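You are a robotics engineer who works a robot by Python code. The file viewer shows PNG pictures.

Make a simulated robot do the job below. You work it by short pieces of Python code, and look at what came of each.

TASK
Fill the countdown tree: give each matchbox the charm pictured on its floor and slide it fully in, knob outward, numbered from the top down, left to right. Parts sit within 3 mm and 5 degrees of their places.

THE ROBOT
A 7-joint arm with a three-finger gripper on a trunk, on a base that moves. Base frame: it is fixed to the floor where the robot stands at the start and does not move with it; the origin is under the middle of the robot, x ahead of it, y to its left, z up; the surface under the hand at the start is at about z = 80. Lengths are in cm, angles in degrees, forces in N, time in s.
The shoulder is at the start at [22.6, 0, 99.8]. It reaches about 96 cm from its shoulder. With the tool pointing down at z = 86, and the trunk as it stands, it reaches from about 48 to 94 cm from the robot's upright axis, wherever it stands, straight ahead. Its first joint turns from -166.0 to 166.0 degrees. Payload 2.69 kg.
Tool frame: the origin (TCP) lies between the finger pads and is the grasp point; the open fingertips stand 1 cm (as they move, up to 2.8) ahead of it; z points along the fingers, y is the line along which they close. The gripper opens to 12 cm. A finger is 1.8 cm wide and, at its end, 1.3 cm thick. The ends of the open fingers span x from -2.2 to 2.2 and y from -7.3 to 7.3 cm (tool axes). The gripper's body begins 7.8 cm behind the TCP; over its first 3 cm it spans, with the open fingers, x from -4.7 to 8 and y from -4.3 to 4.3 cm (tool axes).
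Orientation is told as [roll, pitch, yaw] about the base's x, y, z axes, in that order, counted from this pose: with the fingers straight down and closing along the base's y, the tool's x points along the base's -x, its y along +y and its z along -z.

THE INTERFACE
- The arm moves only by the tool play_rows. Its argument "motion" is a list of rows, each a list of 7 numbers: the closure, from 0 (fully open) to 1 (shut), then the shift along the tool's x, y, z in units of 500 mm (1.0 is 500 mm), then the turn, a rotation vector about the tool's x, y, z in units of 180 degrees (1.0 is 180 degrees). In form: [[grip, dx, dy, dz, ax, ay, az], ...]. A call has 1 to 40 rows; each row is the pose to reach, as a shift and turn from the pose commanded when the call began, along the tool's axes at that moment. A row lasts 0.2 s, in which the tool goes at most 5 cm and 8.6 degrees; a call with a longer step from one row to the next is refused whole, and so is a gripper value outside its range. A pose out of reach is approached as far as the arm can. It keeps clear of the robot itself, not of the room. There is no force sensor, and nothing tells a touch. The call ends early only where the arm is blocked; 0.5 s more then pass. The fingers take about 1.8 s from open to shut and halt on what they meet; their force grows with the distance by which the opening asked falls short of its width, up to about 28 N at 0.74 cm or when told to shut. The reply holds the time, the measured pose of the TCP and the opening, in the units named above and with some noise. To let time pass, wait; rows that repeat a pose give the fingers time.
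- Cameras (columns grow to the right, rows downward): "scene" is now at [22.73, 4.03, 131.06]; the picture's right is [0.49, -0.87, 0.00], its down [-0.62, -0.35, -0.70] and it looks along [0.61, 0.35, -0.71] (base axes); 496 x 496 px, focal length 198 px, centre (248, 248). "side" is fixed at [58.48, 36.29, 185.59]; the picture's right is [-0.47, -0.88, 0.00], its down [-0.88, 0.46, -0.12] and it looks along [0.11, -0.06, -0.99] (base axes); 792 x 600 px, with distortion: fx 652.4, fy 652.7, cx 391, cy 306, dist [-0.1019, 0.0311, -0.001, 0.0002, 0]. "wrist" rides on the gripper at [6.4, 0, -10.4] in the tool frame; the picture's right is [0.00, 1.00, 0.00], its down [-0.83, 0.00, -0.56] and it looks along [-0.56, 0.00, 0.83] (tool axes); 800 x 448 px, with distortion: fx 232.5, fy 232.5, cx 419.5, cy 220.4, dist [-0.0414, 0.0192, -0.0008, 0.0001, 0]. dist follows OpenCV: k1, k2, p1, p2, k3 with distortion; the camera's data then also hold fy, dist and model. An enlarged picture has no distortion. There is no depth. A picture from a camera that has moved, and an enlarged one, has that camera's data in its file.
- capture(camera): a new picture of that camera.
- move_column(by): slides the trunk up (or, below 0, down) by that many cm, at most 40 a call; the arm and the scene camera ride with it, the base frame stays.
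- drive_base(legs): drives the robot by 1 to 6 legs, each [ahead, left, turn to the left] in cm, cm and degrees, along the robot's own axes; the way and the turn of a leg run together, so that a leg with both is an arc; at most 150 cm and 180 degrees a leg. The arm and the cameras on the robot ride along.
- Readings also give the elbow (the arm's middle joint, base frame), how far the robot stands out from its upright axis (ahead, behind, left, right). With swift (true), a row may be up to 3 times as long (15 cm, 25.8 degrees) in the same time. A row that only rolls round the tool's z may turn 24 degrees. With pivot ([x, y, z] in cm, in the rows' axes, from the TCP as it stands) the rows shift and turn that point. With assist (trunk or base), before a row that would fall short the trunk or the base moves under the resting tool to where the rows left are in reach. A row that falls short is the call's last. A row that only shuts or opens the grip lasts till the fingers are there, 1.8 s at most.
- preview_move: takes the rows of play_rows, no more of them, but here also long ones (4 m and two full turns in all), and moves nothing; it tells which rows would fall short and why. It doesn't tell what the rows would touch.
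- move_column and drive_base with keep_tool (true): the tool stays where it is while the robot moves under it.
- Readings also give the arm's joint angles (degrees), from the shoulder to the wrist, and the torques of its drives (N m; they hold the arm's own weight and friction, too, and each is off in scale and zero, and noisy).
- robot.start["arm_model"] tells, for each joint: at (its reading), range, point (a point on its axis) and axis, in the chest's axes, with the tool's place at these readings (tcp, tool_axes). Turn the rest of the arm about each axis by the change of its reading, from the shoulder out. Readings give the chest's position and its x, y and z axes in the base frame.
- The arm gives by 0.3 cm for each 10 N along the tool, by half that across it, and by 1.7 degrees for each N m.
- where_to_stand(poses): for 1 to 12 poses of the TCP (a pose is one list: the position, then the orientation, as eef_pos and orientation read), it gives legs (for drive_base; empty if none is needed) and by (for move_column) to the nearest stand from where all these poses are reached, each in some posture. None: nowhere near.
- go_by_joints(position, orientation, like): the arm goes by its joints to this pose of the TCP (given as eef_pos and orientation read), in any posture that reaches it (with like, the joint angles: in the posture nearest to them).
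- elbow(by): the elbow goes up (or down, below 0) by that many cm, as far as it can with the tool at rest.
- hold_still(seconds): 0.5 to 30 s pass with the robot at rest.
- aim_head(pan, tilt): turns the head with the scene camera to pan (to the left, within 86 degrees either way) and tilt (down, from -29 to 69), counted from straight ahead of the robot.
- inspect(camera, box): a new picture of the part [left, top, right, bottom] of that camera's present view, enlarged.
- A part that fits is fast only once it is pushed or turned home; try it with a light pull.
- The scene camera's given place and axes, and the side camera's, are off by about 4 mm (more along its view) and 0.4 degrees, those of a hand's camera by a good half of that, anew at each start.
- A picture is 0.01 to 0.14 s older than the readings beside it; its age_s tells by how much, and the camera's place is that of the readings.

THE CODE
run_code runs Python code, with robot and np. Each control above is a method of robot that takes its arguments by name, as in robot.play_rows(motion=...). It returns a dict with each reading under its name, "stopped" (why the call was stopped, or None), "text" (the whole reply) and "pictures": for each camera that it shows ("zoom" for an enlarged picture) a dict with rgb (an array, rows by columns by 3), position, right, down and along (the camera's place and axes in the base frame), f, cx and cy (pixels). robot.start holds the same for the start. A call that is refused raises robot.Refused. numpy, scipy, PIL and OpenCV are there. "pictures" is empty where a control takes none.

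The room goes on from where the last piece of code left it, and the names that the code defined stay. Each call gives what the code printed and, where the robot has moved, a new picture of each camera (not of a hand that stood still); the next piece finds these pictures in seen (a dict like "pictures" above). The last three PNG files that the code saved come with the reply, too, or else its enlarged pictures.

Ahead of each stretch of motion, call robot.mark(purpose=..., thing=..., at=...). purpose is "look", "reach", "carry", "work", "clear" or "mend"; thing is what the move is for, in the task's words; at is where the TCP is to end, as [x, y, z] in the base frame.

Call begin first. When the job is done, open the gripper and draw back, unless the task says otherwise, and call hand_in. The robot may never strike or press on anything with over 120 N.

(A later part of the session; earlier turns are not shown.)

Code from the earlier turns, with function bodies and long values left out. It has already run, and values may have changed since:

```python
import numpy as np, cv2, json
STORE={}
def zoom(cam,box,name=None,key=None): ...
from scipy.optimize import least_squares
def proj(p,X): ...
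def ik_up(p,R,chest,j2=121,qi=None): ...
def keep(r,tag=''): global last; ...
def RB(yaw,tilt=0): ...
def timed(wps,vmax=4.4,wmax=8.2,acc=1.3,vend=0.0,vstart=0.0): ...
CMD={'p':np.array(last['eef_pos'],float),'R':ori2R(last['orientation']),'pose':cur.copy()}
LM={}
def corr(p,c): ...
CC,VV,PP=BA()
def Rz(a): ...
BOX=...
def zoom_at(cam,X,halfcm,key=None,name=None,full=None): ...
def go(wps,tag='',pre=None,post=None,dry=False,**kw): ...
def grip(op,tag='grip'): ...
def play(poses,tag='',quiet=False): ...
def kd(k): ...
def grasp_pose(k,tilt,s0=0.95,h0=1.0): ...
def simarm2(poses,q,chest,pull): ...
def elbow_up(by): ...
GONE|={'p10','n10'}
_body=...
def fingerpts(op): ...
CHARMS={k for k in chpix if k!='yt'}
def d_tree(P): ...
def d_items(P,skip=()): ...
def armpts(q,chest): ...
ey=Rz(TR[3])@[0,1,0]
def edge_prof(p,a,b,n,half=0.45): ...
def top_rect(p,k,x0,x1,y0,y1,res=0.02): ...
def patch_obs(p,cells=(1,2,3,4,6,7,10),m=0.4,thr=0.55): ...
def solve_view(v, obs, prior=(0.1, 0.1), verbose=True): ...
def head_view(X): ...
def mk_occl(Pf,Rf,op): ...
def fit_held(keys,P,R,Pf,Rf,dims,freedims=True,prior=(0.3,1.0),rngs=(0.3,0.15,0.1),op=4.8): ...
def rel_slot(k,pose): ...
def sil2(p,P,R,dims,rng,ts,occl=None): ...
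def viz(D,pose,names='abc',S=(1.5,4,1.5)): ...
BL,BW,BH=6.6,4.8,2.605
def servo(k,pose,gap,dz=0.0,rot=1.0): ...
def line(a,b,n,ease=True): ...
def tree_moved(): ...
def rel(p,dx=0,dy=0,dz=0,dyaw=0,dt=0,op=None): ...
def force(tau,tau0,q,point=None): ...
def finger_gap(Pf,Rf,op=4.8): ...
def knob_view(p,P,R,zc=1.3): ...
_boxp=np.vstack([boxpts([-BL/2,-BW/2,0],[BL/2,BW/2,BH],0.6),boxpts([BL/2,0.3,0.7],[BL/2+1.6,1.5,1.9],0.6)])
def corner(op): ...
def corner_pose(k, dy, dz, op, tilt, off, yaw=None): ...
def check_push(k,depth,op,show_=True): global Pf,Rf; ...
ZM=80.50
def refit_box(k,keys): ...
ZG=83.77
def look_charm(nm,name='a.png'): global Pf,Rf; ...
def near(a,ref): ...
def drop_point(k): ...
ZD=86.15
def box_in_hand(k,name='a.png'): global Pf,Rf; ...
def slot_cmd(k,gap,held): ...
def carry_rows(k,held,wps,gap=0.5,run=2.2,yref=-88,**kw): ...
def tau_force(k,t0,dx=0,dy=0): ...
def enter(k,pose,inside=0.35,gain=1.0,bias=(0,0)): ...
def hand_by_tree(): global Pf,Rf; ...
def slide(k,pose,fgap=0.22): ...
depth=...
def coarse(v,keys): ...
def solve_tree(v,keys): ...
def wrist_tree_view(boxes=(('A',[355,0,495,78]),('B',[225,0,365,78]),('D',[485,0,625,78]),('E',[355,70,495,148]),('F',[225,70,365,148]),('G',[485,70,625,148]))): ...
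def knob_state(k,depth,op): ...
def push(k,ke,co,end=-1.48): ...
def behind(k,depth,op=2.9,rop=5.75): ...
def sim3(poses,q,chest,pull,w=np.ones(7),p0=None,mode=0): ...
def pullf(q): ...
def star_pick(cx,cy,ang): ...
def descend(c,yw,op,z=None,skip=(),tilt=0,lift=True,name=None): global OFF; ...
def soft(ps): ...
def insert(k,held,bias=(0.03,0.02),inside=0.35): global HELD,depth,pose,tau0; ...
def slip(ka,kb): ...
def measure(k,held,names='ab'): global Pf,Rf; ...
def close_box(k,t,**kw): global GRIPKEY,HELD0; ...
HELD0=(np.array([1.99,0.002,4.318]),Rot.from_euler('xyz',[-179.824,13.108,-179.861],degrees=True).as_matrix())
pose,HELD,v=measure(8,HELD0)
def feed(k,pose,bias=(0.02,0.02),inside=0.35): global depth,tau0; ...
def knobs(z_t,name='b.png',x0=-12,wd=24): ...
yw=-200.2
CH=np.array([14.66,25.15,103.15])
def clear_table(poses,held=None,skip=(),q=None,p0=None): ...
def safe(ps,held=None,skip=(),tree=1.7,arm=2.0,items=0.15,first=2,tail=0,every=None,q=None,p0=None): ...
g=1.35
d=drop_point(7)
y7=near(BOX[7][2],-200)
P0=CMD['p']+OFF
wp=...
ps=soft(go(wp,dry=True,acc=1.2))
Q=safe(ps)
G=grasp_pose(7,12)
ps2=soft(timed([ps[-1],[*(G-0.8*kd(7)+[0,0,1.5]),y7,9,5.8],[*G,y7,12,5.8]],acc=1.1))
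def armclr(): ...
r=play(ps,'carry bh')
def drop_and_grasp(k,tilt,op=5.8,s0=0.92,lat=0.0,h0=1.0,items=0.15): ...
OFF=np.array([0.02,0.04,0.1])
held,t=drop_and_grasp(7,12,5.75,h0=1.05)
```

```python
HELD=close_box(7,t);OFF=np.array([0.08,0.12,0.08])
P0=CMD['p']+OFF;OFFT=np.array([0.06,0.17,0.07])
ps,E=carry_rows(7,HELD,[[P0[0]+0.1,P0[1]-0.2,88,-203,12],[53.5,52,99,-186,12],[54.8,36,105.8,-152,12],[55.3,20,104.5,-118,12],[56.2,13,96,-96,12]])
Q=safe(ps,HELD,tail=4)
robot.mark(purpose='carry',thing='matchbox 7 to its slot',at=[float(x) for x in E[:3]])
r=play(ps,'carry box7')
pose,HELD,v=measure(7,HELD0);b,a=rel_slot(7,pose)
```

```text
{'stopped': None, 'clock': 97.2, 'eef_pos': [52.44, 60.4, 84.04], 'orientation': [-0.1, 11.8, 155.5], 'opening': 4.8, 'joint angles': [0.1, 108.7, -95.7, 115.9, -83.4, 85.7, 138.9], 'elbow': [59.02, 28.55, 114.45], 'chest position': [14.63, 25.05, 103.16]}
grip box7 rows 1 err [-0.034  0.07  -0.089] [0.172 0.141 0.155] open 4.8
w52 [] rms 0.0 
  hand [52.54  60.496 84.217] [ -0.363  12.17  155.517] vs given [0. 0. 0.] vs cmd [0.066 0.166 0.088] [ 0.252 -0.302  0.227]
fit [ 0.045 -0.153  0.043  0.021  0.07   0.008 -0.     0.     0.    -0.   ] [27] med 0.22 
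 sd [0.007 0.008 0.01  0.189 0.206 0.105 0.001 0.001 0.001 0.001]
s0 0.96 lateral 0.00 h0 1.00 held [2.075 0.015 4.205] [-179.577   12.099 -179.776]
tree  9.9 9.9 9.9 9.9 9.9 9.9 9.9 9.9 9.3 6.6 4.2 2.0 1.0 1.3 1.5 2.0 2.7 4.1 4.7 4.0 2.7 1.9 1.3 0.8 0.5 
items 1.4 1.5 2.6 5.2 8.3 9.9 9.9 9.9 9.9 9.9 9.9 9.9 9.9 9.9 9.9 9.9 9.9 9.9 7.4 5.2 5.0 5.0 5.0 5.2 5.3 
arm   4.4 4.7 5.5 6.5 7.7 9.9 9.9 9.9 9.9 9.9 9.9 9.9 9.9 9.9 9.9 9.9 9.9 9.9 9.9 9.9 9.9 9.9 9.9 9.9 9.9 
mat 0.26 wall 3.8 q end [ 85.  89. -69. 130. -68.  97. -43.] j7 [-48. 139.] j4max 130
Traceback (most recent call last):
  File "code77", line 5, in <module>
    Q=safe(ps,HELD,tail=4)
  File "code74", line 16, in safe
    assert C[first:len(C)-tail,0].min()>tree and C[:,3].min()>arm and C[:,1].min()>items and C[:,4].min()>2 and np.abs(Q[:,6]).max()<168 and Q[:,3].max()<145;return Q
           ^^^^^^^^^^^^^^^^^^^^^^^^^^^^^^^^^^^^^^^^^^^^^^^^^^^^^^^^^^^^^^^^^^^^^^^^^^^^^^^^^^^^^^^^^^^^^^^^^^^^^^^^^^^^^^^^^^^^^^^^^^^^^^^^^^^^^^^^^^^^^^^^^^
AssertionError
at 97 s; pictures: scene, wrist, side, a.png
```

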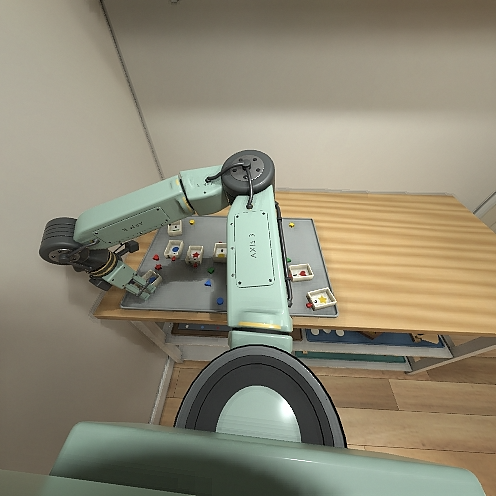

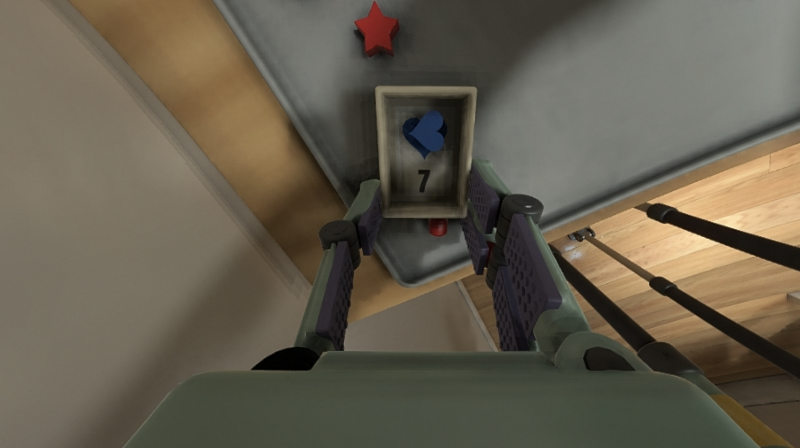

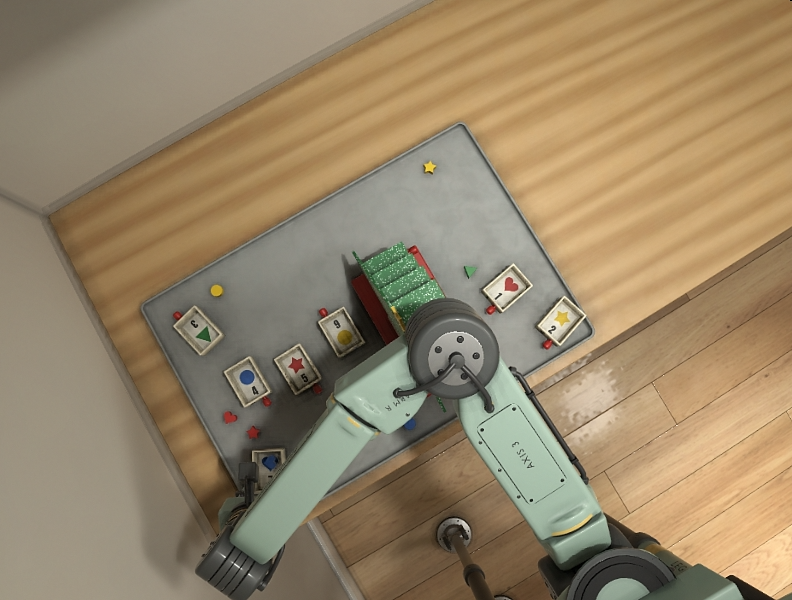

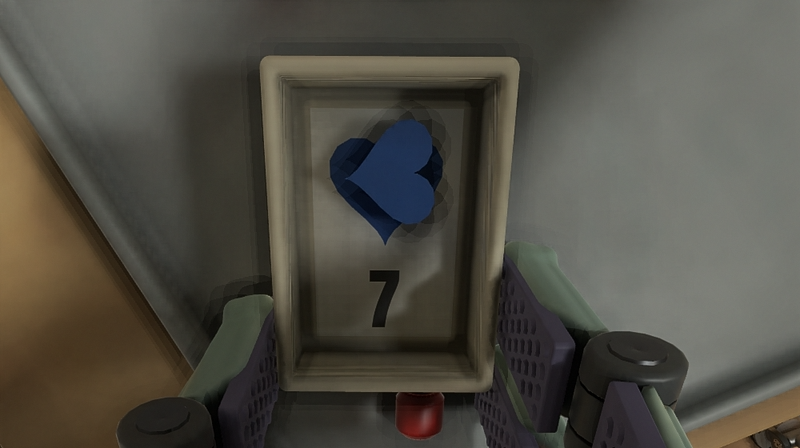

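```python
ps,E=carry_rows(7,HELD,[[P0[0]+0.1,P0[1]-0.2,88,-203,12],[52.3,52,99,-186,12],[52,36,105.8,-150,12],[52.8,20,104.5,-116,12],[55.8,13,96,-95,12]])
Q=safe(ps,HELD,tail=4,tree=2.3)
robot.mark(purpose='carry',thing='matchbox 7 to its slot',at=[float(x) for x in E[:3]])
r=play(ps,'carry box7')
pose,HELD,v=measure(7,HELD0);b,a=rel_slot(7,pose)
```

```text
tree  9.9 9.9 9.9 9.9 9.9 9.9 9.9 9.9 9.9 7.7 6.0 3.8 2.6 2.8 3.8 3.3 3.3 4.3 4.7 4.1 2.7 1.9 1.3 0.8 0.5 
items 1.4 1.4 2.7 5.3 8.5 9.9 9.9 9.9 9.9 9.9 9.9 9.9 9.9 9.9 9.9 9.9 9.9 9.9 7.4 5.2 5.0 5.0 5.0 5.2 5.3 
arm   4.4 4.7 5.5 6.5 7.8 9.9 9.9 9.9 9.9 9.9 9.9 9.9 9.9 9.9 9.9 9.9 9.9 9.9 9.9 9.9 9.9 9.9 9.9 9.9 9.9 
mat 0.26 wall 3.8 q end [ 85.  89. -69. 130. -68.  98. -43.] j7 [-48. 139.] j4max 134
{'stopped': None, 'clock': 102.6, 'eef_pos': [56.98, 17.58, 91.78], 'orientation': [0.1, 11.9, -87.8], 'opening': 4.8, 'joint angles': [86.0, 93.3, -71.5, 130.4, -66.9, 93.2, -44.5], 'elbow': [30.6, -10.42, 106.73], 'chest position': [14.55, 25.22, 103.3]}
carry box7 rows 25 err [0.045 0.146 0.14 ] [-0.096 -0.102 -0.026] open 4.8
w53 n 52 med res 0.08 corr [-0.075  0.071  0.068 -0.002  0.026 -0.071]
hand vs cmd [0.073 0.158 0.134] slip px (number, charm) [(-0.1, 0.1, 0.92), (0.2, 0.1, 0.7)]
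h54 n 32 med res 0.09 corr [-0.041 -0.022  0.007  0.052 -0.024 -0.01 ]
fit [-0.003  0.001 -0.005  0.005 -0.002  0.036 -0.     0.     0.    -0.   ] [23, 16] med 0.11 
 sd [0.006 0.007 0.008 0.176 0.163 0.098 0.001 0.001 0.001 0.001]
head edge residuals [-0.    0.01  0.    0.   -0.    0.    0.    0.01  0.01 -0.   -0.    0.01  0.    0.   -0.01 -0.  ]
back centre [ 0.017 -0.507  0.065] front centre [ 0.033 -7.106  0.058] angles (pitch up, roll, yaw) [ 0.067 -0.427  0.135]
at 103 s; pictures: scene, wrist, side, a.png, b.png
```

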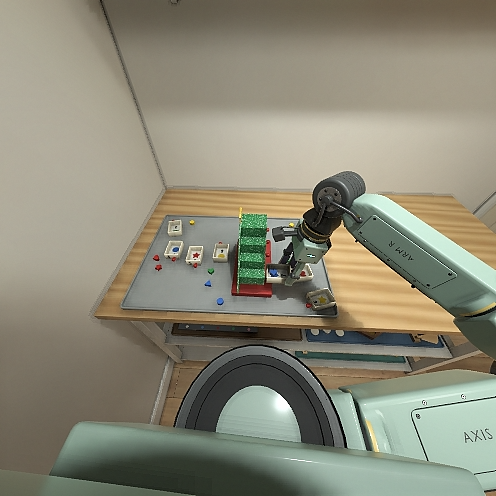

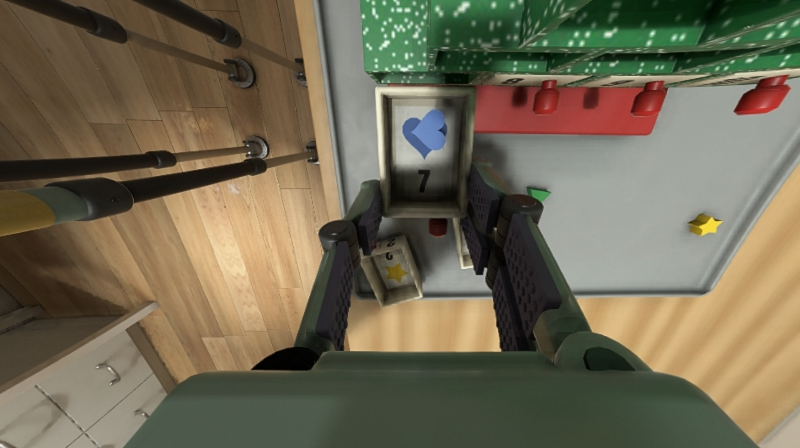

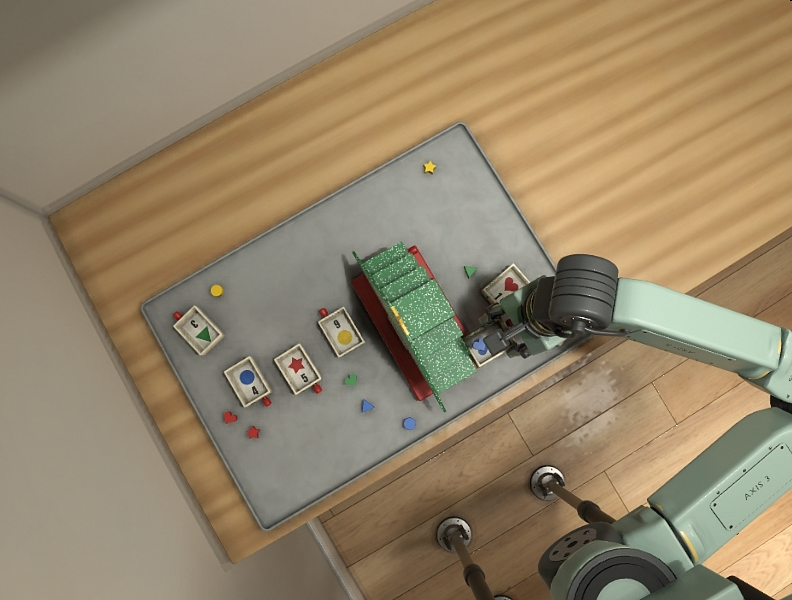

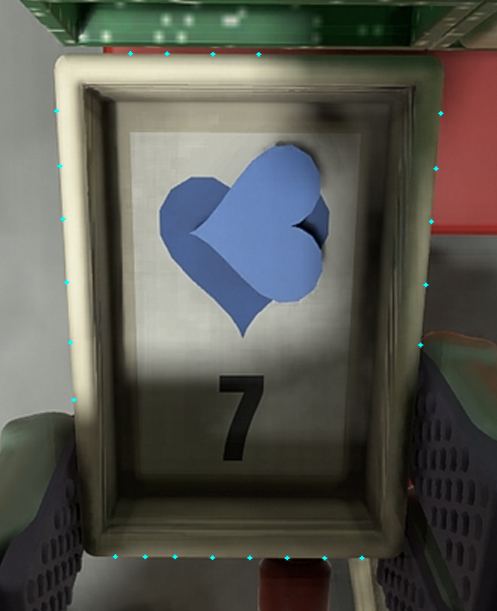

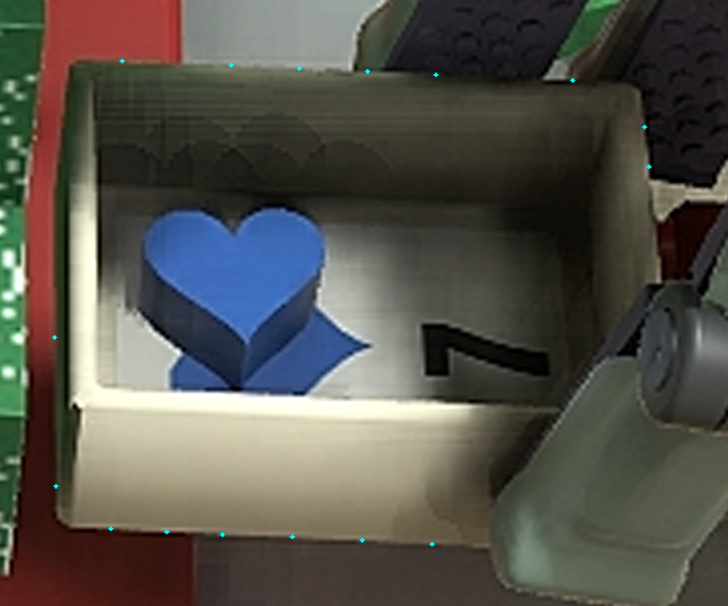

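```python
feed(7,pose,bias=(0.015,0.0))
ke,co=behind(7,depth)
push(7,ke,co)
knobs(0,x0=-10,wd=18)
```

```text
back centre [ 0.017 -0.507  0.065] front centre [ 0.033 -7.106  0.058] angles (pitch up, roll, yaw) [ 0.067 -0.427  0.135]
back centre [ 0.017 -0.507  0.065] front centre [ 0.033 -7.106  0.058] angles (pitch up, roll, yaw) [ 0.067 -0.427  0.135]
{'stopped': None, 'clock': 104.1, 'eef_pos': [56.93, 18.48, 91.47], 'orientation': [0.2, 11.8, -87.8], 'opening': 4.8, 'joint angles': [85.1, 93.5, -71.7, 131.3, -67.0, 92.5, -42.9], 'elbow': [31.27, -10.19, 106.54], 'chest position': [14.56, 25.23, 103.3]}
enter7 rows 6 err [ 0.033  0.189 -0.108] [-0.159 -0.202  0.021] open 4.8
force [ 0.5 -1.   1.6]
w55 n 52 med res 1.0 corr [-0.  0.  0.  0.  0.  0.]
hand vs cmd [0.015 0.191 0.022] slip px (number, charm) [(-0.2, 0.6, 0.89), (-0.4, 0.6, 0.69)]
h56 n 32 med res 0.09 corr [-0.042 -0.01   0.008  0.053 -0.024 -0.003]
fit [ 0.009 -0.012  0.028 -0.051  0.73   0.242  0.     0.     0.    -0.   ] [17, 14] med 0.37 
 sd [0.01  0.008 0.014 0.201 0.475 0.135 0.001 0.001 0.001 0.001]
head edge residuals [ 0.   -0.   -0.01 -0.01 -0.04 -0.    0.01  0.01  0.01  0.    0.    0.01 -0.02 -0.02]
back centre [-0.065  0.356 -0.037] front centre [-0.034 -6.242 -0.125] angles (pitch up, roll, yaw) [ 0.768 -0.35   0.269]
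back centre [-0.065  0.356 -0.037] front centre [-0.034 -6.242 -0.125] angles (pitch up, roll, yaw) [ 0.768 -0.35   0.269]
{'stopped': None, 'clock': 106.1, 'eef_pos': [56.91, 21.32, 91.6], 'orientation': [0.1, 11.7, -87.8], 'opening': 4.8, 'joint angles': [81.6, 94.7, -71.7, 132.7, -66.6, 90.7, -38.1], 'elbow': [33.08, -9.8, 107.64], 'chest position': [14.55, 25.22, 103.3]}
slide7 rows 5 err [ 0.041  0.159 -0.015] [-0.263 -0.108  0.042] open 4.8
force [-0.1  0.1  0.1]
depth 3.1860284170672575
{'stopped': None, 'clock': 108.2, 'eef_pos': [55.81, 15.99, 90.86], 'orientation': [0.1, 12.1, -87.8], 'opening': 2.92, 'joint angles': [89.6, 91.7, -72.0, 131.8, -67.7, 93.8, -46.9], 'elbow': [28.39, -10.55, 105.41], 'chest position': [14.55, 25.21, 103.3]}
behind7 rows 8 err [ 0.031  0.166 -0.013] [ 0.137 -0.093  0.041] open 2.92
w57 n 13 med res 0.05 corr [ 0.009  0.006  0.046  0.134 -0.036 -0.05 ]
hand vs cmd [0.037 0.206 0.081]
h58 n 33 med res 0.06 corr [-0.024 -0.02  -0.008  0.044 -0.007 -0.008]
fit [-0.055  0.025  0.011 -0.11   0.353  0.367 -0.     0.     0.    -0.   ] [20, 17] med 0.21 
 sd [0.004 0.019 0.019 0.49  0.216 0.102 0.001 0.001 0.001 0.001]
knob end [ 0.959 -4.976 -0.185] corner [ 0.908 -5.483 -0.601]
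nominal corner [ 0.899 -5.554 -0.64 ]
{'stopped': None, 'clock': 110.2, 'eef_pos': [55.59, 19.96, 91.03], 'orientation': [0.1, 12.0, -87.9], 'opening': 2.92, 'joint angles': [85.0, 93.3, -71.6, 134.3, -66.9, 91.3, -39.8], 'elbow': [31.14, -10.4, 106.57], 'chest position': [14.55, 25.2, 103.3]}
push7 rows 8 err [-0.116  0.062 -0.078] [ 0.037 -0.097 -0.059] open 2.92
force [-0.3 -3.2 -0.4]
w59 n 59 med res 0.12 corr [-0.134  0.068  0.099  0.045  0.09   0.025]
hand vs cmd [-0.004  0.09   0.018]
corner [ 0.929 -1.53  -0.43 ]
tree shift px (near, top, far; 1 px = 0.023 cm) [([-0.4, 0.4], 0.85), ([-0.4, 0.3], 0.98), ([-0.4, 0.3], 0.99)]
at 110 s; pictures: scene, wrist, side, a.png, b.png
```

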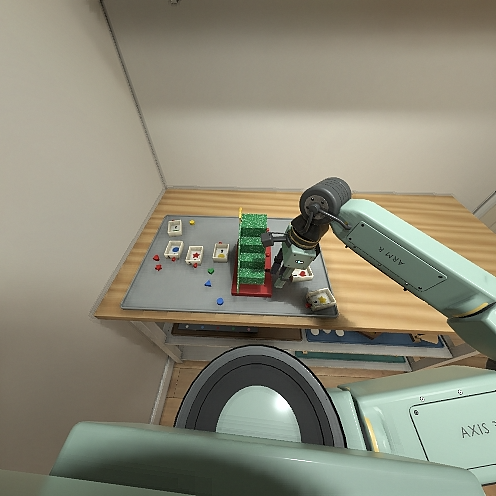

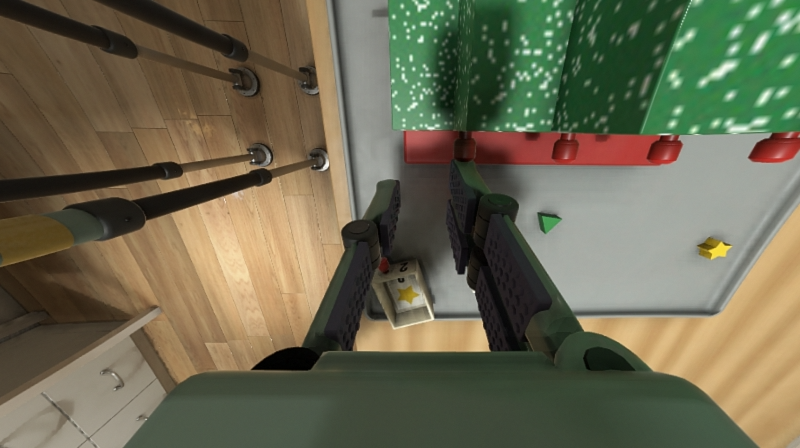

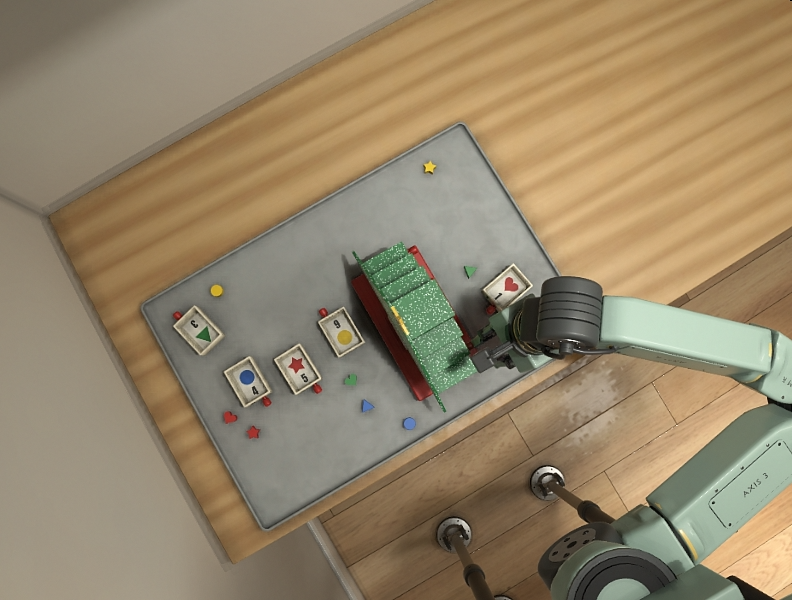

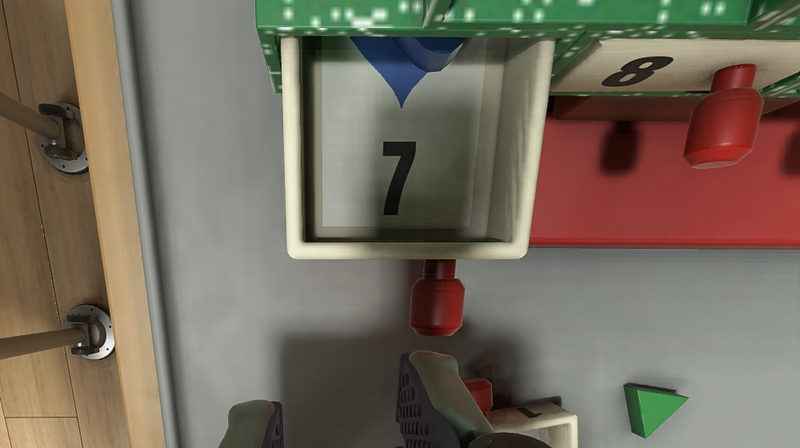

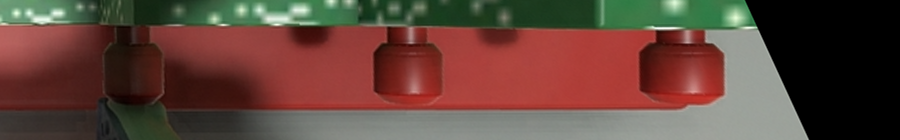

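```python
def solve_view(v,obs,prior=(0.1,0.1),verbose=True):
    cam=v[0];by={};x0=VV.get(v,np.zeros(6)).copy()
    for key,X,uv,sg in obs: by.setdefault(key,[]).append((X,uv,sg))
    by={k:tuple(np.array(a) for a in zip(*o)) for k,o in by.items()}
    def f(dx):
        x=x0+dx;res=[]
        for key,(X,uv,sg) in by.items():
            p=corr(STORE[key],CC[cam]+x);d=(X-p['position'])@p['along'];res.append(((proj(p,X)-uv)*(d/p['f']/sg)[:,None]).ravel())
        return np.concatenate(res+[x[:3]/prior[0],x[3:]/prior[1]])
    s=least_squares(f,np.zeros(6),loss='soft_l1');s=least_squares(f,s.x,loss='cauchy',f_scale=1.5);VV[v]=x0+s.x
    if verbose: print(v,'n',len(obs),'med res',round(np.median(np.abs(s.fun[:-6])),2))
def descend(c,yw,op,z=None,skip=(),tilt=0,lift=True):
    global OFF
    if lift: elbow_up(10)
    E=np.r_[np.array([c[0],c[1],ZG if z is None else z])-OFF,yw,tilt,op];p0=CMD['pose']
    ps=np.array([p0+t*(E-p0) for t in(0.13,0.42,0.72,0.91,0.98,1.0)]);ps[2:,:2]=E[:2]
    safe(ps,skip=skip,arm=1.5);play(ps,'down');armclr()
OFF=np.array([0.17,0.15,0.08])
c=LM['yc'][:2];yw=-40;p0=CMD['pose'].copy();P0=p0[:3]+OFF
wp=[[*(P0-2.0*ey+[0,0,0.7]),p0[3],12,2.9],[60,15,100,-85,9,2.9],[68,19.5,109,-76,4,2.8],[77,34,108,-60,0,2.7],[83.5,50.5,99,-43,0,2.7],[c[0],c[1],92,yw,0,2.7]]
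ps=go(wp,dry=True,acc=1.2);Q=safe(ps,first=3,tree=2.3)
robot.mark(purpose='reach',thing='yellow circle charm',at=[float(c[0]),float(c[1]),ZG])
r=play(ps,'hover yc');armclr()
descend(c,yw,2.7,skip=('yc',))
look_charm('yc')
```

```text
tree  -0.1 1.0 2.7 5.4 6.4 5.8 5.6 5.8 5.4 5.5 5.4 7.0 8.9 9.9 9.9 9.9 9.9 9.9 9.9 9.9 
items 5.8 5.8 6.9 9.8 9.9 9.9 9.9 9.9 9.9 9.9 9.9 9.9 9.9 9.9 9.9 9.9 9.9 8.4 6.7 6.2 
arm   9.9 9.9 9.9 9.9 9.9 9.9 9.9 9.9 9.9 9.9 9.9 9.9 9.9 9.9 8.2 5.7 3.7 2.3 1.4 1.2 
mat 7.55 wall 9.8 q end [  2. 103. -92.  54. -78.  96. -88.] j7 [-88. -41.] j4max 134
Traceback (most recent call last):
  File "code80", line 22, in <module>
    ps=go(wp,dry=True,acc=1.2);Q=safe(ps,first=3,tree=2.3)
                                 ~~~~^^^^^^^^^^^^^^^^^^^^^
  File "code74", line 16, in safe
    assert C[first:len(C)-tail,0].min()>tree and C[:,3].min()>arm and C[:,1].min()>items and C[:,4].min()>2 and np.abs(Q[:,6]).max()<168 and Q[:,3].max()<145;return Q
           ^^^^^^^^^^^^^^^^^^^^^^^^^^^^^^^^^^^^^^^^^^^^^^^^^^^^^^^^^^^^^^^^^^^^^^^^^^^^^^^^^^^^^^^^^^^^^^^^^^^^^^^^^^^^^^^^^^^^^^^^^^^^^^^^^^^^^^^^^^^^^^^^^^
AssertionError
at 110 s; pictures: none, as the robot has not moved
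```

```python
wp=[[*(P0-2.0*ey+[0,0,0.7]),p0[3],12,2.9],[60,15,100,-85,9,2.9],[68,19.5,109,-76,4,2.8],[77,34,108,-60,0,2.7],[83.5,50.5,101,-43,0,2.7],[c[0],c[1],96,yw,0,2.7]]
ps=go(wp,dry=True,acc=1.2);Q=safe(ps,first=3,tree=2.3)
robot.mark(purpose='reach',thing='yellow circle charm',at=[float(c[0]),float(c[1]),ZG])
r=play(ps,'hover yc');armclr()
descend(c,yw,2.7,skip=('yc',))
look_charm('yc')
```

```text
tree  -0.1 0.9 2.5 5.1 6.4 5.9 5.6 5.8 5.5 5.4 5.4 6.4 8.2 9.9 9.9 9.9 9.9 9.9 9.9 9.9 
items 5.8 5.8 6.7 9.4 9.9 9.9 9.9 9.9 9.9 9.9 9.9 9.9 9.9 9.9 9.9 9.9 9.9 9.9 9.9 9.9 
arm   9.9 9.9 9.9 9.9 9.9 9.9 9.9 9.9 9.9 9.9 9.9 9.9 9.9 9.9 9.5 7.0 5.5 4.3 3.6 3.4 
mat 7.54 wall 9.8 q end [ -0. 106. -92.  50. -76.  99. -90.] j7 [-90. -41.] j4max 134
{'stopped': None, 'clock': 114.5, 'eef_pos': [84.52, 54.02, 95.67], 'orientation': [-0.1, -0.3, -40.0], 'opening': 2.77, 'joint angles': [-0.2, 105.3, -90.7, 49.9, -78.0, 99.4, -88.9], 'elbow': [59.06, 28.58, 112.64], 'chest position': [14.56, 25.14, 103.23]}
hover yc rows 20 err [ 0.07   0.155 -0.25 ] [-0.269 -0.166 -0.   ] open 2.77
arm clearance 2.9
{'stopped': None, 'clock': 116.0, 'eef_pos': [84.38, 54.08, 95.78], 'orientation': [0.0, -0.4, -40.2], 'opening': 2.72, 'joint angles': [-8.4, 122.8, -135.9, 49.9, -36.4, 83.5, -99.1], 'elbow': [55.55, 32.28, 120.68], 'chest position': [14.54, 25.14, 103.21]}
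tree  9.9 9.9 9.9 9.9 9.9 9.9 
items 8.5 5.0 1.6 1.0 1.0 1.0 
arm   8.0 6.4 4.8 3.7 3.3 3.1 
mat 0.46 wall 9.8 q end [  -3.  112. -127.   58.  -50.   74.  -93.] j7 [-98. -93.] j4max 58
{'stopped': None, 'clock': 117.5, 'eef_pos': [84.77, 53.93, 83.6], 'orientation': [0.0, -0.3, -40.2], 'opening': 2.72, 'joint angles': [-1.5, 109.1, -120.6, 56.7, -56.9, 77.1, -90.7], 'elbow': [59.34, 29.09, 113.4], 'chest position': [14.55, 25.14, 103.21]}
down rows 6 err [ 0.32   0.065 -0.09 ] [-0.193 -0.229 -0.2  ] open 2.72
arm clearance 1.8
w60 ['yc'] rms 1.0 
  hand [84.721 53.744 83.556] [ -0.294  -0.101 -40.2  ] vs given [-0.13  -0.19   0.007] vs cmd [ 0.271 -0.121 -0.134] [-0.29   0.112 -0.2  ]
charm centre in tool axes [0.257 0.155 2.468] tip z 80.74163790120325
at 118 s; pictures: scene, wrist, side, a.png
```

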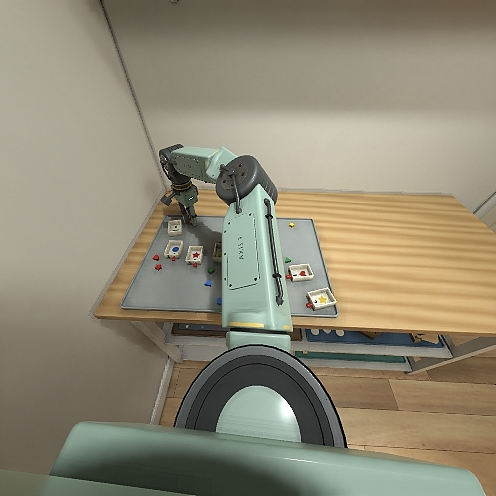

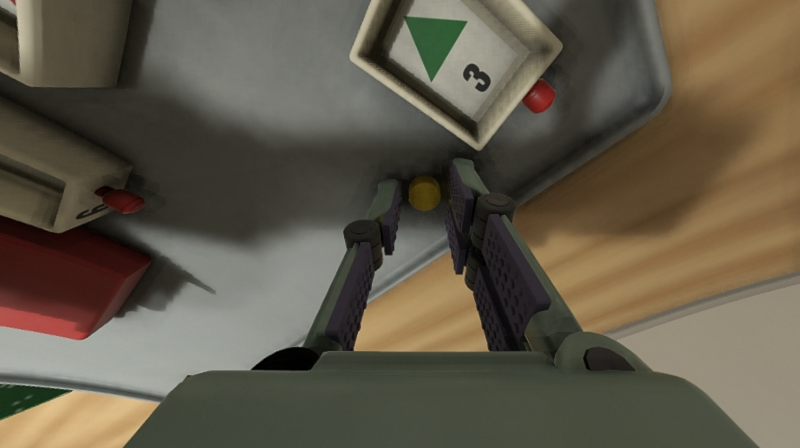

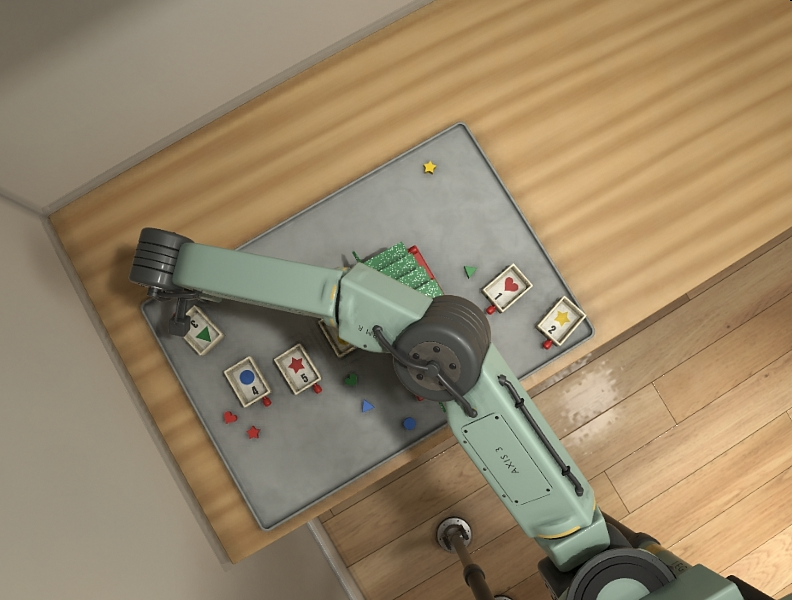

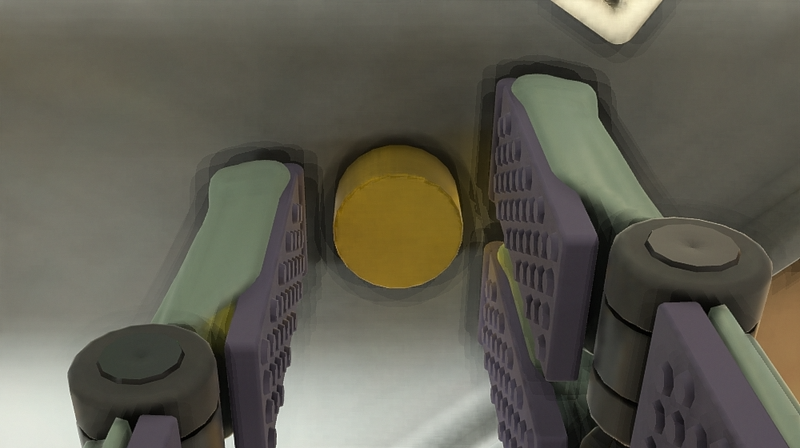

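```python
g=1.35;r=grip(g);assert 1.6<r['opening']<2.2
GONE.add('yc');CHARMS.discard('yc');OFF=np.array([0.06,0.08,0.1])
d=drop_point(6);y6=BOX[6][2];P0=CMD['p']+OFF
def trysafe(*a,**k):
    try: return safe(*a,**k)
    except AssertionError: print('NOT SAFE');return None
wp=[[P0[0]-0.1,P0[1]-0.05,87,-39,0,g],[80.5,50.3,91.5,-28,0,g],[71,41.8,91,-3,0,g],[d[0]+0.1,d[1]+0.1,88,y6,0,g],[d[0],d[1],ZD,y6,0,g]]
ps=soft(go(wp,dry=True,acc=1.2));Q=trysafe(ps)
wpB=[[P0[0]-0.1,P0[1]-0.05,87,-39,0,g],[80.5,50.3,91.5,-28,0,g],[71,41.8,91,-3,0,g],[d[0],d[1],89.5,y6,0,g]]
psB=go(wpB,dry=True,acc=1.2);QB=trysafe(psB)
for tilt in(12,22,27):
    print('tilt',tilt);qh,e=ik_up(d+[0,0,ZD-ZM],RB(y6,0),CH,j2=122);G=grasp_pose(6,tilt,h0=1.25);pa=np.r_[d[:2],ZD,y6,0,5.8]
    ps2=soft(timed([pa,[*(G-0.6*kd(6)+[0,0,2.0]),y6,tilt*0.85,5.8],[*G,y6,tilt,5.8]],acc=1.5));trysafe(ps2,skip=(6,),q=qh,p0=pa)
```

```text
{'stopped': None, 'clock': 118.7, 'eef_pos': [84.81, 53.86, 83.73], 'orientation': [0.0, -0.3, -40.2], 'opening': 1.85, 'joint angles': [-1.5, 109.2, -120.6, 56.6, -56.8, 77.2, -90.7], 'elbow': [59.34, 29.09, 113.4], 'chest position': [14.55, 25.14, 103.21]}
grip rows 1 err [ 0.36  -0.005  0.04 ] [-0.193 -0.229 -0.2  ] open 1.85
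tree  9.9 9.9 9.9 9.9 9.9 9.9 7.2 4.5 3.2 3.1 2.9 2.9 
items 1.1 1.1 2.0 4.6 6.5 6.4 5.3 4.5 2.5 0.8 0.4 0.3 
arm   2.2 2.8 4.1 7.5 9.0 9.0 8.1 6.7 4.6 2.9 2.5 2.4 
mat 0.80 wall 9.9 q end [  39.  107.  -92.  113.  -74.   82. -111.] j7 [-112.  -91.] j4max 113
tree  9.9 9.9 9.9 9.9 9.9 9.9 8.5 5.9 4.2 3.3 3.0 
items 1.1 1.1 1.7 4.1 6.1 7.0 5.4 5.1 4.5 3.8 3.6 
arm   2.1 2.7 3.8 6.5 8.6 9.2 8.4 7.5 6.4 5.6 5.3 
mat 0.77 wall 9.9 q end [  40.  109.  -88.  111.  -72.   85. -112.] j7 [-112.  -91.] j4max 111
tilt 12
tree  1.2 1.3 1.4 0.7 0.7 0.7 
items 2.2 2.3 2.3 2.2 2.2 2.2 
arm   3.6 3.5 3.7 2.7 2.4 2.3 
mat 0.99 wall 26.6 q end [  31.  107. -100.   94.  -63.   86. -124.] j7 [-124. -116.] j4max 111
NOT SAFE
tilt 22
tree  1.2 1.2 1.2 1.2 0.7 0.7 0.7 
items 2.2 2.2 2.3 2.3 2.2 2.2 2.2 
arm   3.6 3.4 3.6 3.9 3.4 3.4 3.3 
mat 0.62 wall 26.6 q end [  26.  104. -102.   83.  -57.   94. -130.] j7 [-130. -116.] j4max 111
NOT SAFE
tilt 27
tree  1.2 1.2 1.2 1.2 1.2 0.7 0.7 0.7 
items 2.2 2.2 2.3 2.3 2.3 2.2 2.2 2.2 
arm   3.5 3.4 3.3 3.6 4.1 3.7 3.7 3.7 
mat 0.44 wall 26.6 q end [  23.  103. -103.   78.  -55.   99. -132.] j7 [-132. -116.] j4max 111
NOT SAFE
at 119 s; pictures: scene, wrist, side
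```

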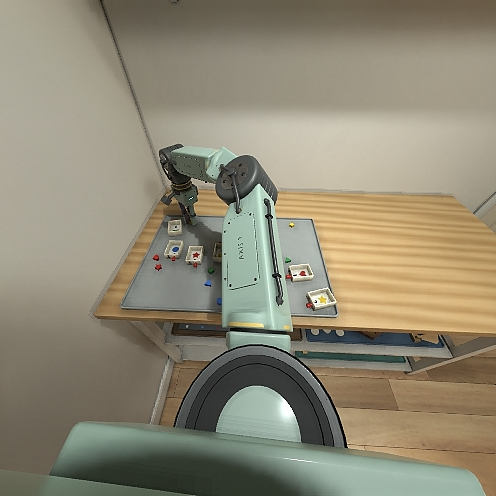

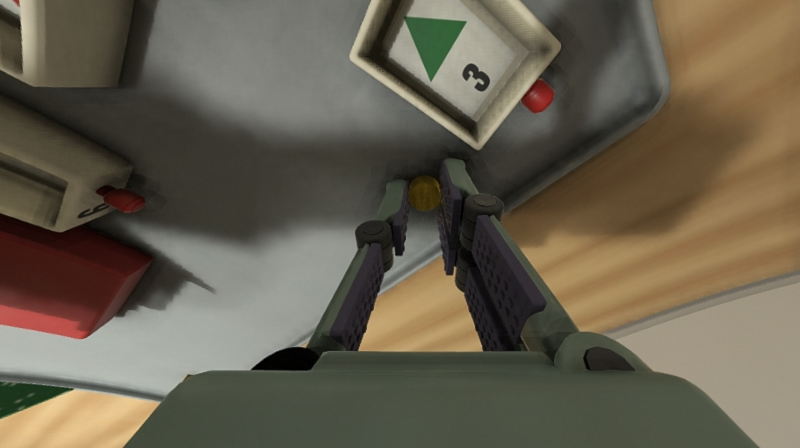

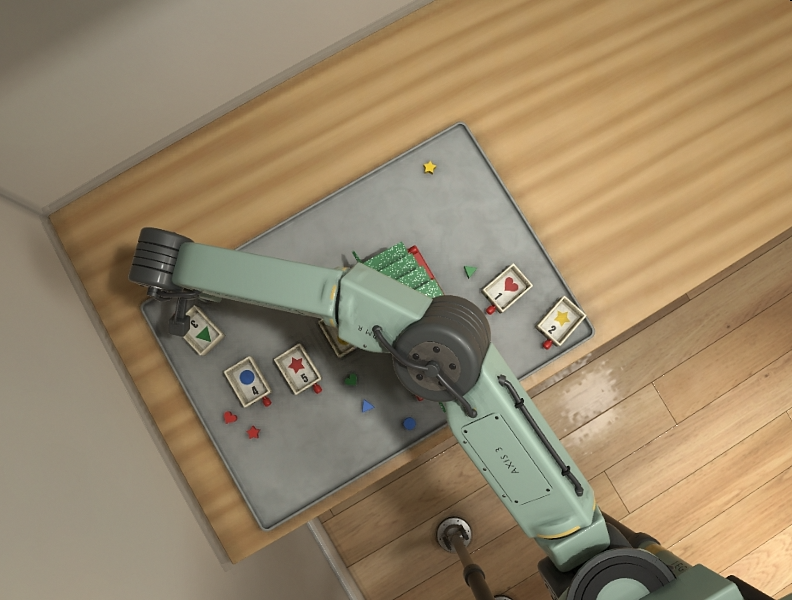

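```python
robot.mark(purpose='carry',thing='yellow circle charm to matchbox 6',at=[float(d[0]),float(d[1]),ZD])
r=play(ps,'carry yc');armclr()
zoom('wrist',[330,110,510,270],'a.png');
zoom_at('scene',[[66,33,101]],4,name='b.png');
```

```text
{'stopped': None, 'clock': 121.4, 'eef_pos': [67.91, 39.08, 86.17], 'orientation': [0.2, -0.3, 3.1], 'opening': 1.85, 'joint angles': [39.4, 106.8, -91.0, 112.7, -75.0, 82.5, -110.9], 'elbow': [53.41, 5.8, 113.46], 'chest position': [14.64, 25.06, 103.0]}
carry yc rows 12 err [0.083 0.043 0.12 ] [ 0.216 -0.289  0.097] open 1.85
arm clearance 2.5
at 121 s; pictures: scene, wrist, side, a.png, b.png
```

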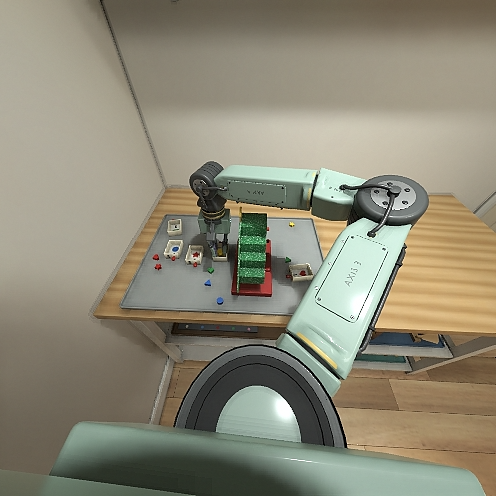

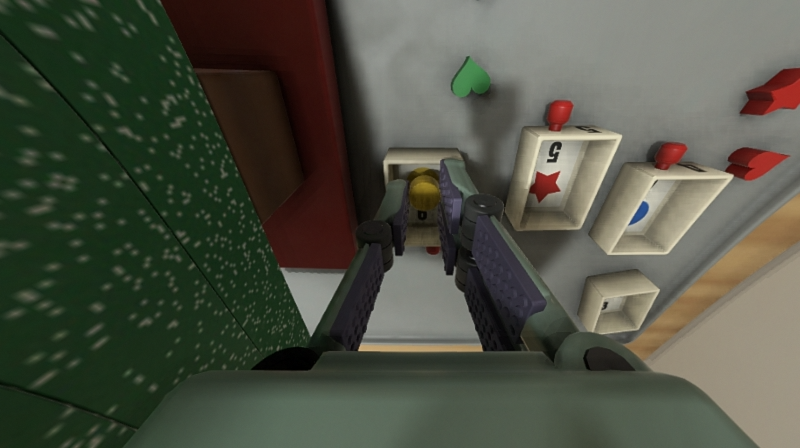

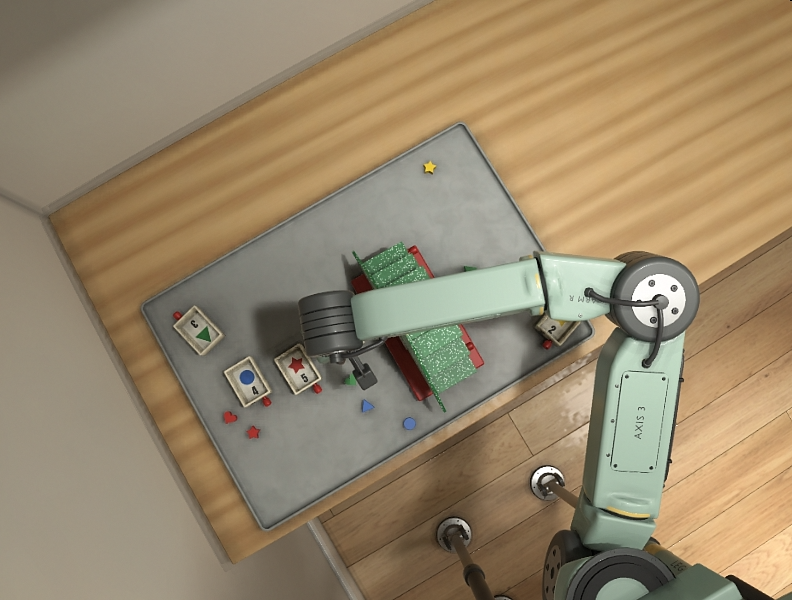

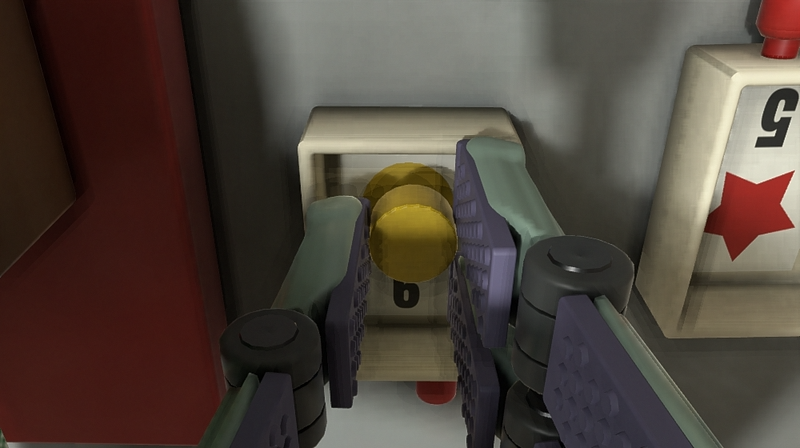

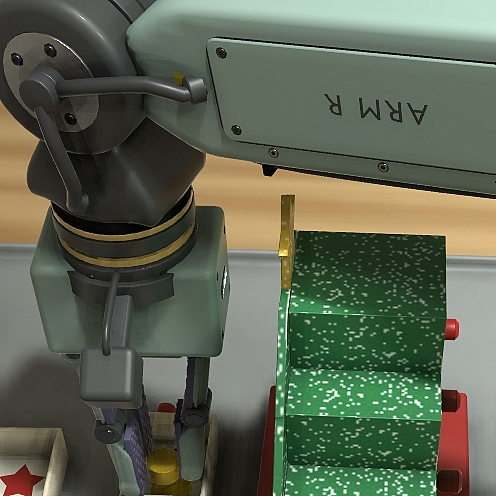

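```python
def drop(k,op=5.8):
    robot.mark(purpose='clear',thing='charm in matchbox %d'%k,at=[float(x) for x in CMD['p']]);grip(op,'release');GONE.add(f'p{k}')
def to_grasp(k,tilt,s0=0.92,lat=0.0,h0=1.0,lift=False,mid=(0.8,1.5,0.75),acc=1.1,**kw):
    G=grasp_pose(k,tilt,s0=s0,h0=h0)+Rz(BOX[k][2])@[0,lat,0];yk=near(BOX[k][2],CMD['pose'][3]);op=CMD['pose'][5]
    robot.mark(purpose='reach',thing='matchbox %d'%k,at=[float(x) for x in G])
    if lift: elbow_up(10)
    M=G-mid[0]*kd(k)+[0,0,mid[1]]
    ps=soft(go([[*M,yk,tilt*mid[2],op],[*G,yk,tilt,op]],dry=True,acc=acc));safe(ps,skip=(k,),**kw)
    play(ps,'to box%d'%k);armclr();return box_in_hand(k)
drop(6,5.7);OFF=np.array([0.2,0.13,0.03])
held,t=to_grasp(6,22,h0=1.3,s0=0.95,lift=True,mid=(0.6,2.0,0.85),acc=1.5,tree=0.5,arm=2.5)
```

```text
{'stopped': None, 'clock': 122.4, 'eef_pos': [67.91, 39.08, 86.17], 'orientation': [0.2, -0.3, 3.1], 'opening': 5.71, 'joint angles': [39.4, 106.8, -91.0, 112.7, -75.0, 82.5, -110.9], 'elbow': [53.41, 5.8, 113.46], 'chest position': [14.64, 25.06, 103.0]}
release rows 1 err [0.083 0.043 0.12 ] [ 0.216 -0.289  0.097] open 5.71
{'stopped': None, 'clock': 123.5, 'eef_pos': [67.9, 39.08, 86.19], 'orientation': [0.0, -0.3, 3.1], 'opening': 5.71, 'joint angles': [36.9, 123.8, -103.7, 112.7, -61.8, 66.5, -117.4], 'elbow': [50.85, 9.87, 122.32], 'chest position': [14.53, 25.06, 103.23]}
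tree  1.1 1.1 1.2 1.2 0.7 0.7 0.7 
items 2.2 2.3 2.4 2.4 2.3 2.3 2.3 
arm   3.5 3.5 3.6 3.9 3.4 3.3 3.3 
mat 0.55 wall 26.7 q end [  26.  105. -102.   84.  -57.   94. -130.] j7 [-130. -116.] j4max 111
{'stopped': None, 'clock': 125.3, 'eef_pos': [72.29, 39.38, 84.17], 'orientation': [0.0, 21.8, 3.1], 'opening': 5.71, 'joint angles': [26.2, 103.9, -101.7, 83.6, -57.7, 94.1, -129.2], 'elbow': [57.24, 12.64, 111.4], 'chest position': [14.58, 25.17, 103.31]}
to box6 rows 7 err [ 0.033  0.153 -0.139] [ 0.011 -0.2    0.096] open 5.71
arm clearance 3.2
w61 ['n6', 'p5', 'n5'] rms 0.51 
  hand [72.286 39.417 84.245] [-0.187 22.132  3.125] vs given [ 0.03   0.065 -0.057] vs cmd [ 0.029  0.19  -0.064] [-0.18   0.123  0.192]
fit [-0.019 -0.012 -0.043  0.004  0.035 -0.158  0.    -0.    -0.     0.   ] [32] med 0.13 
 sd [0.006 0.007 0.009 0.184 0.195 0.078 0.001 0.001 0.001 0.001]
s0 1.11 lateral 0.08 h0 1.25 held [ 1.563 -0.059  4.724] [-179.681   22.095 -179.623]
at 125 s; pictures: scene, wrist, side, a.png
```

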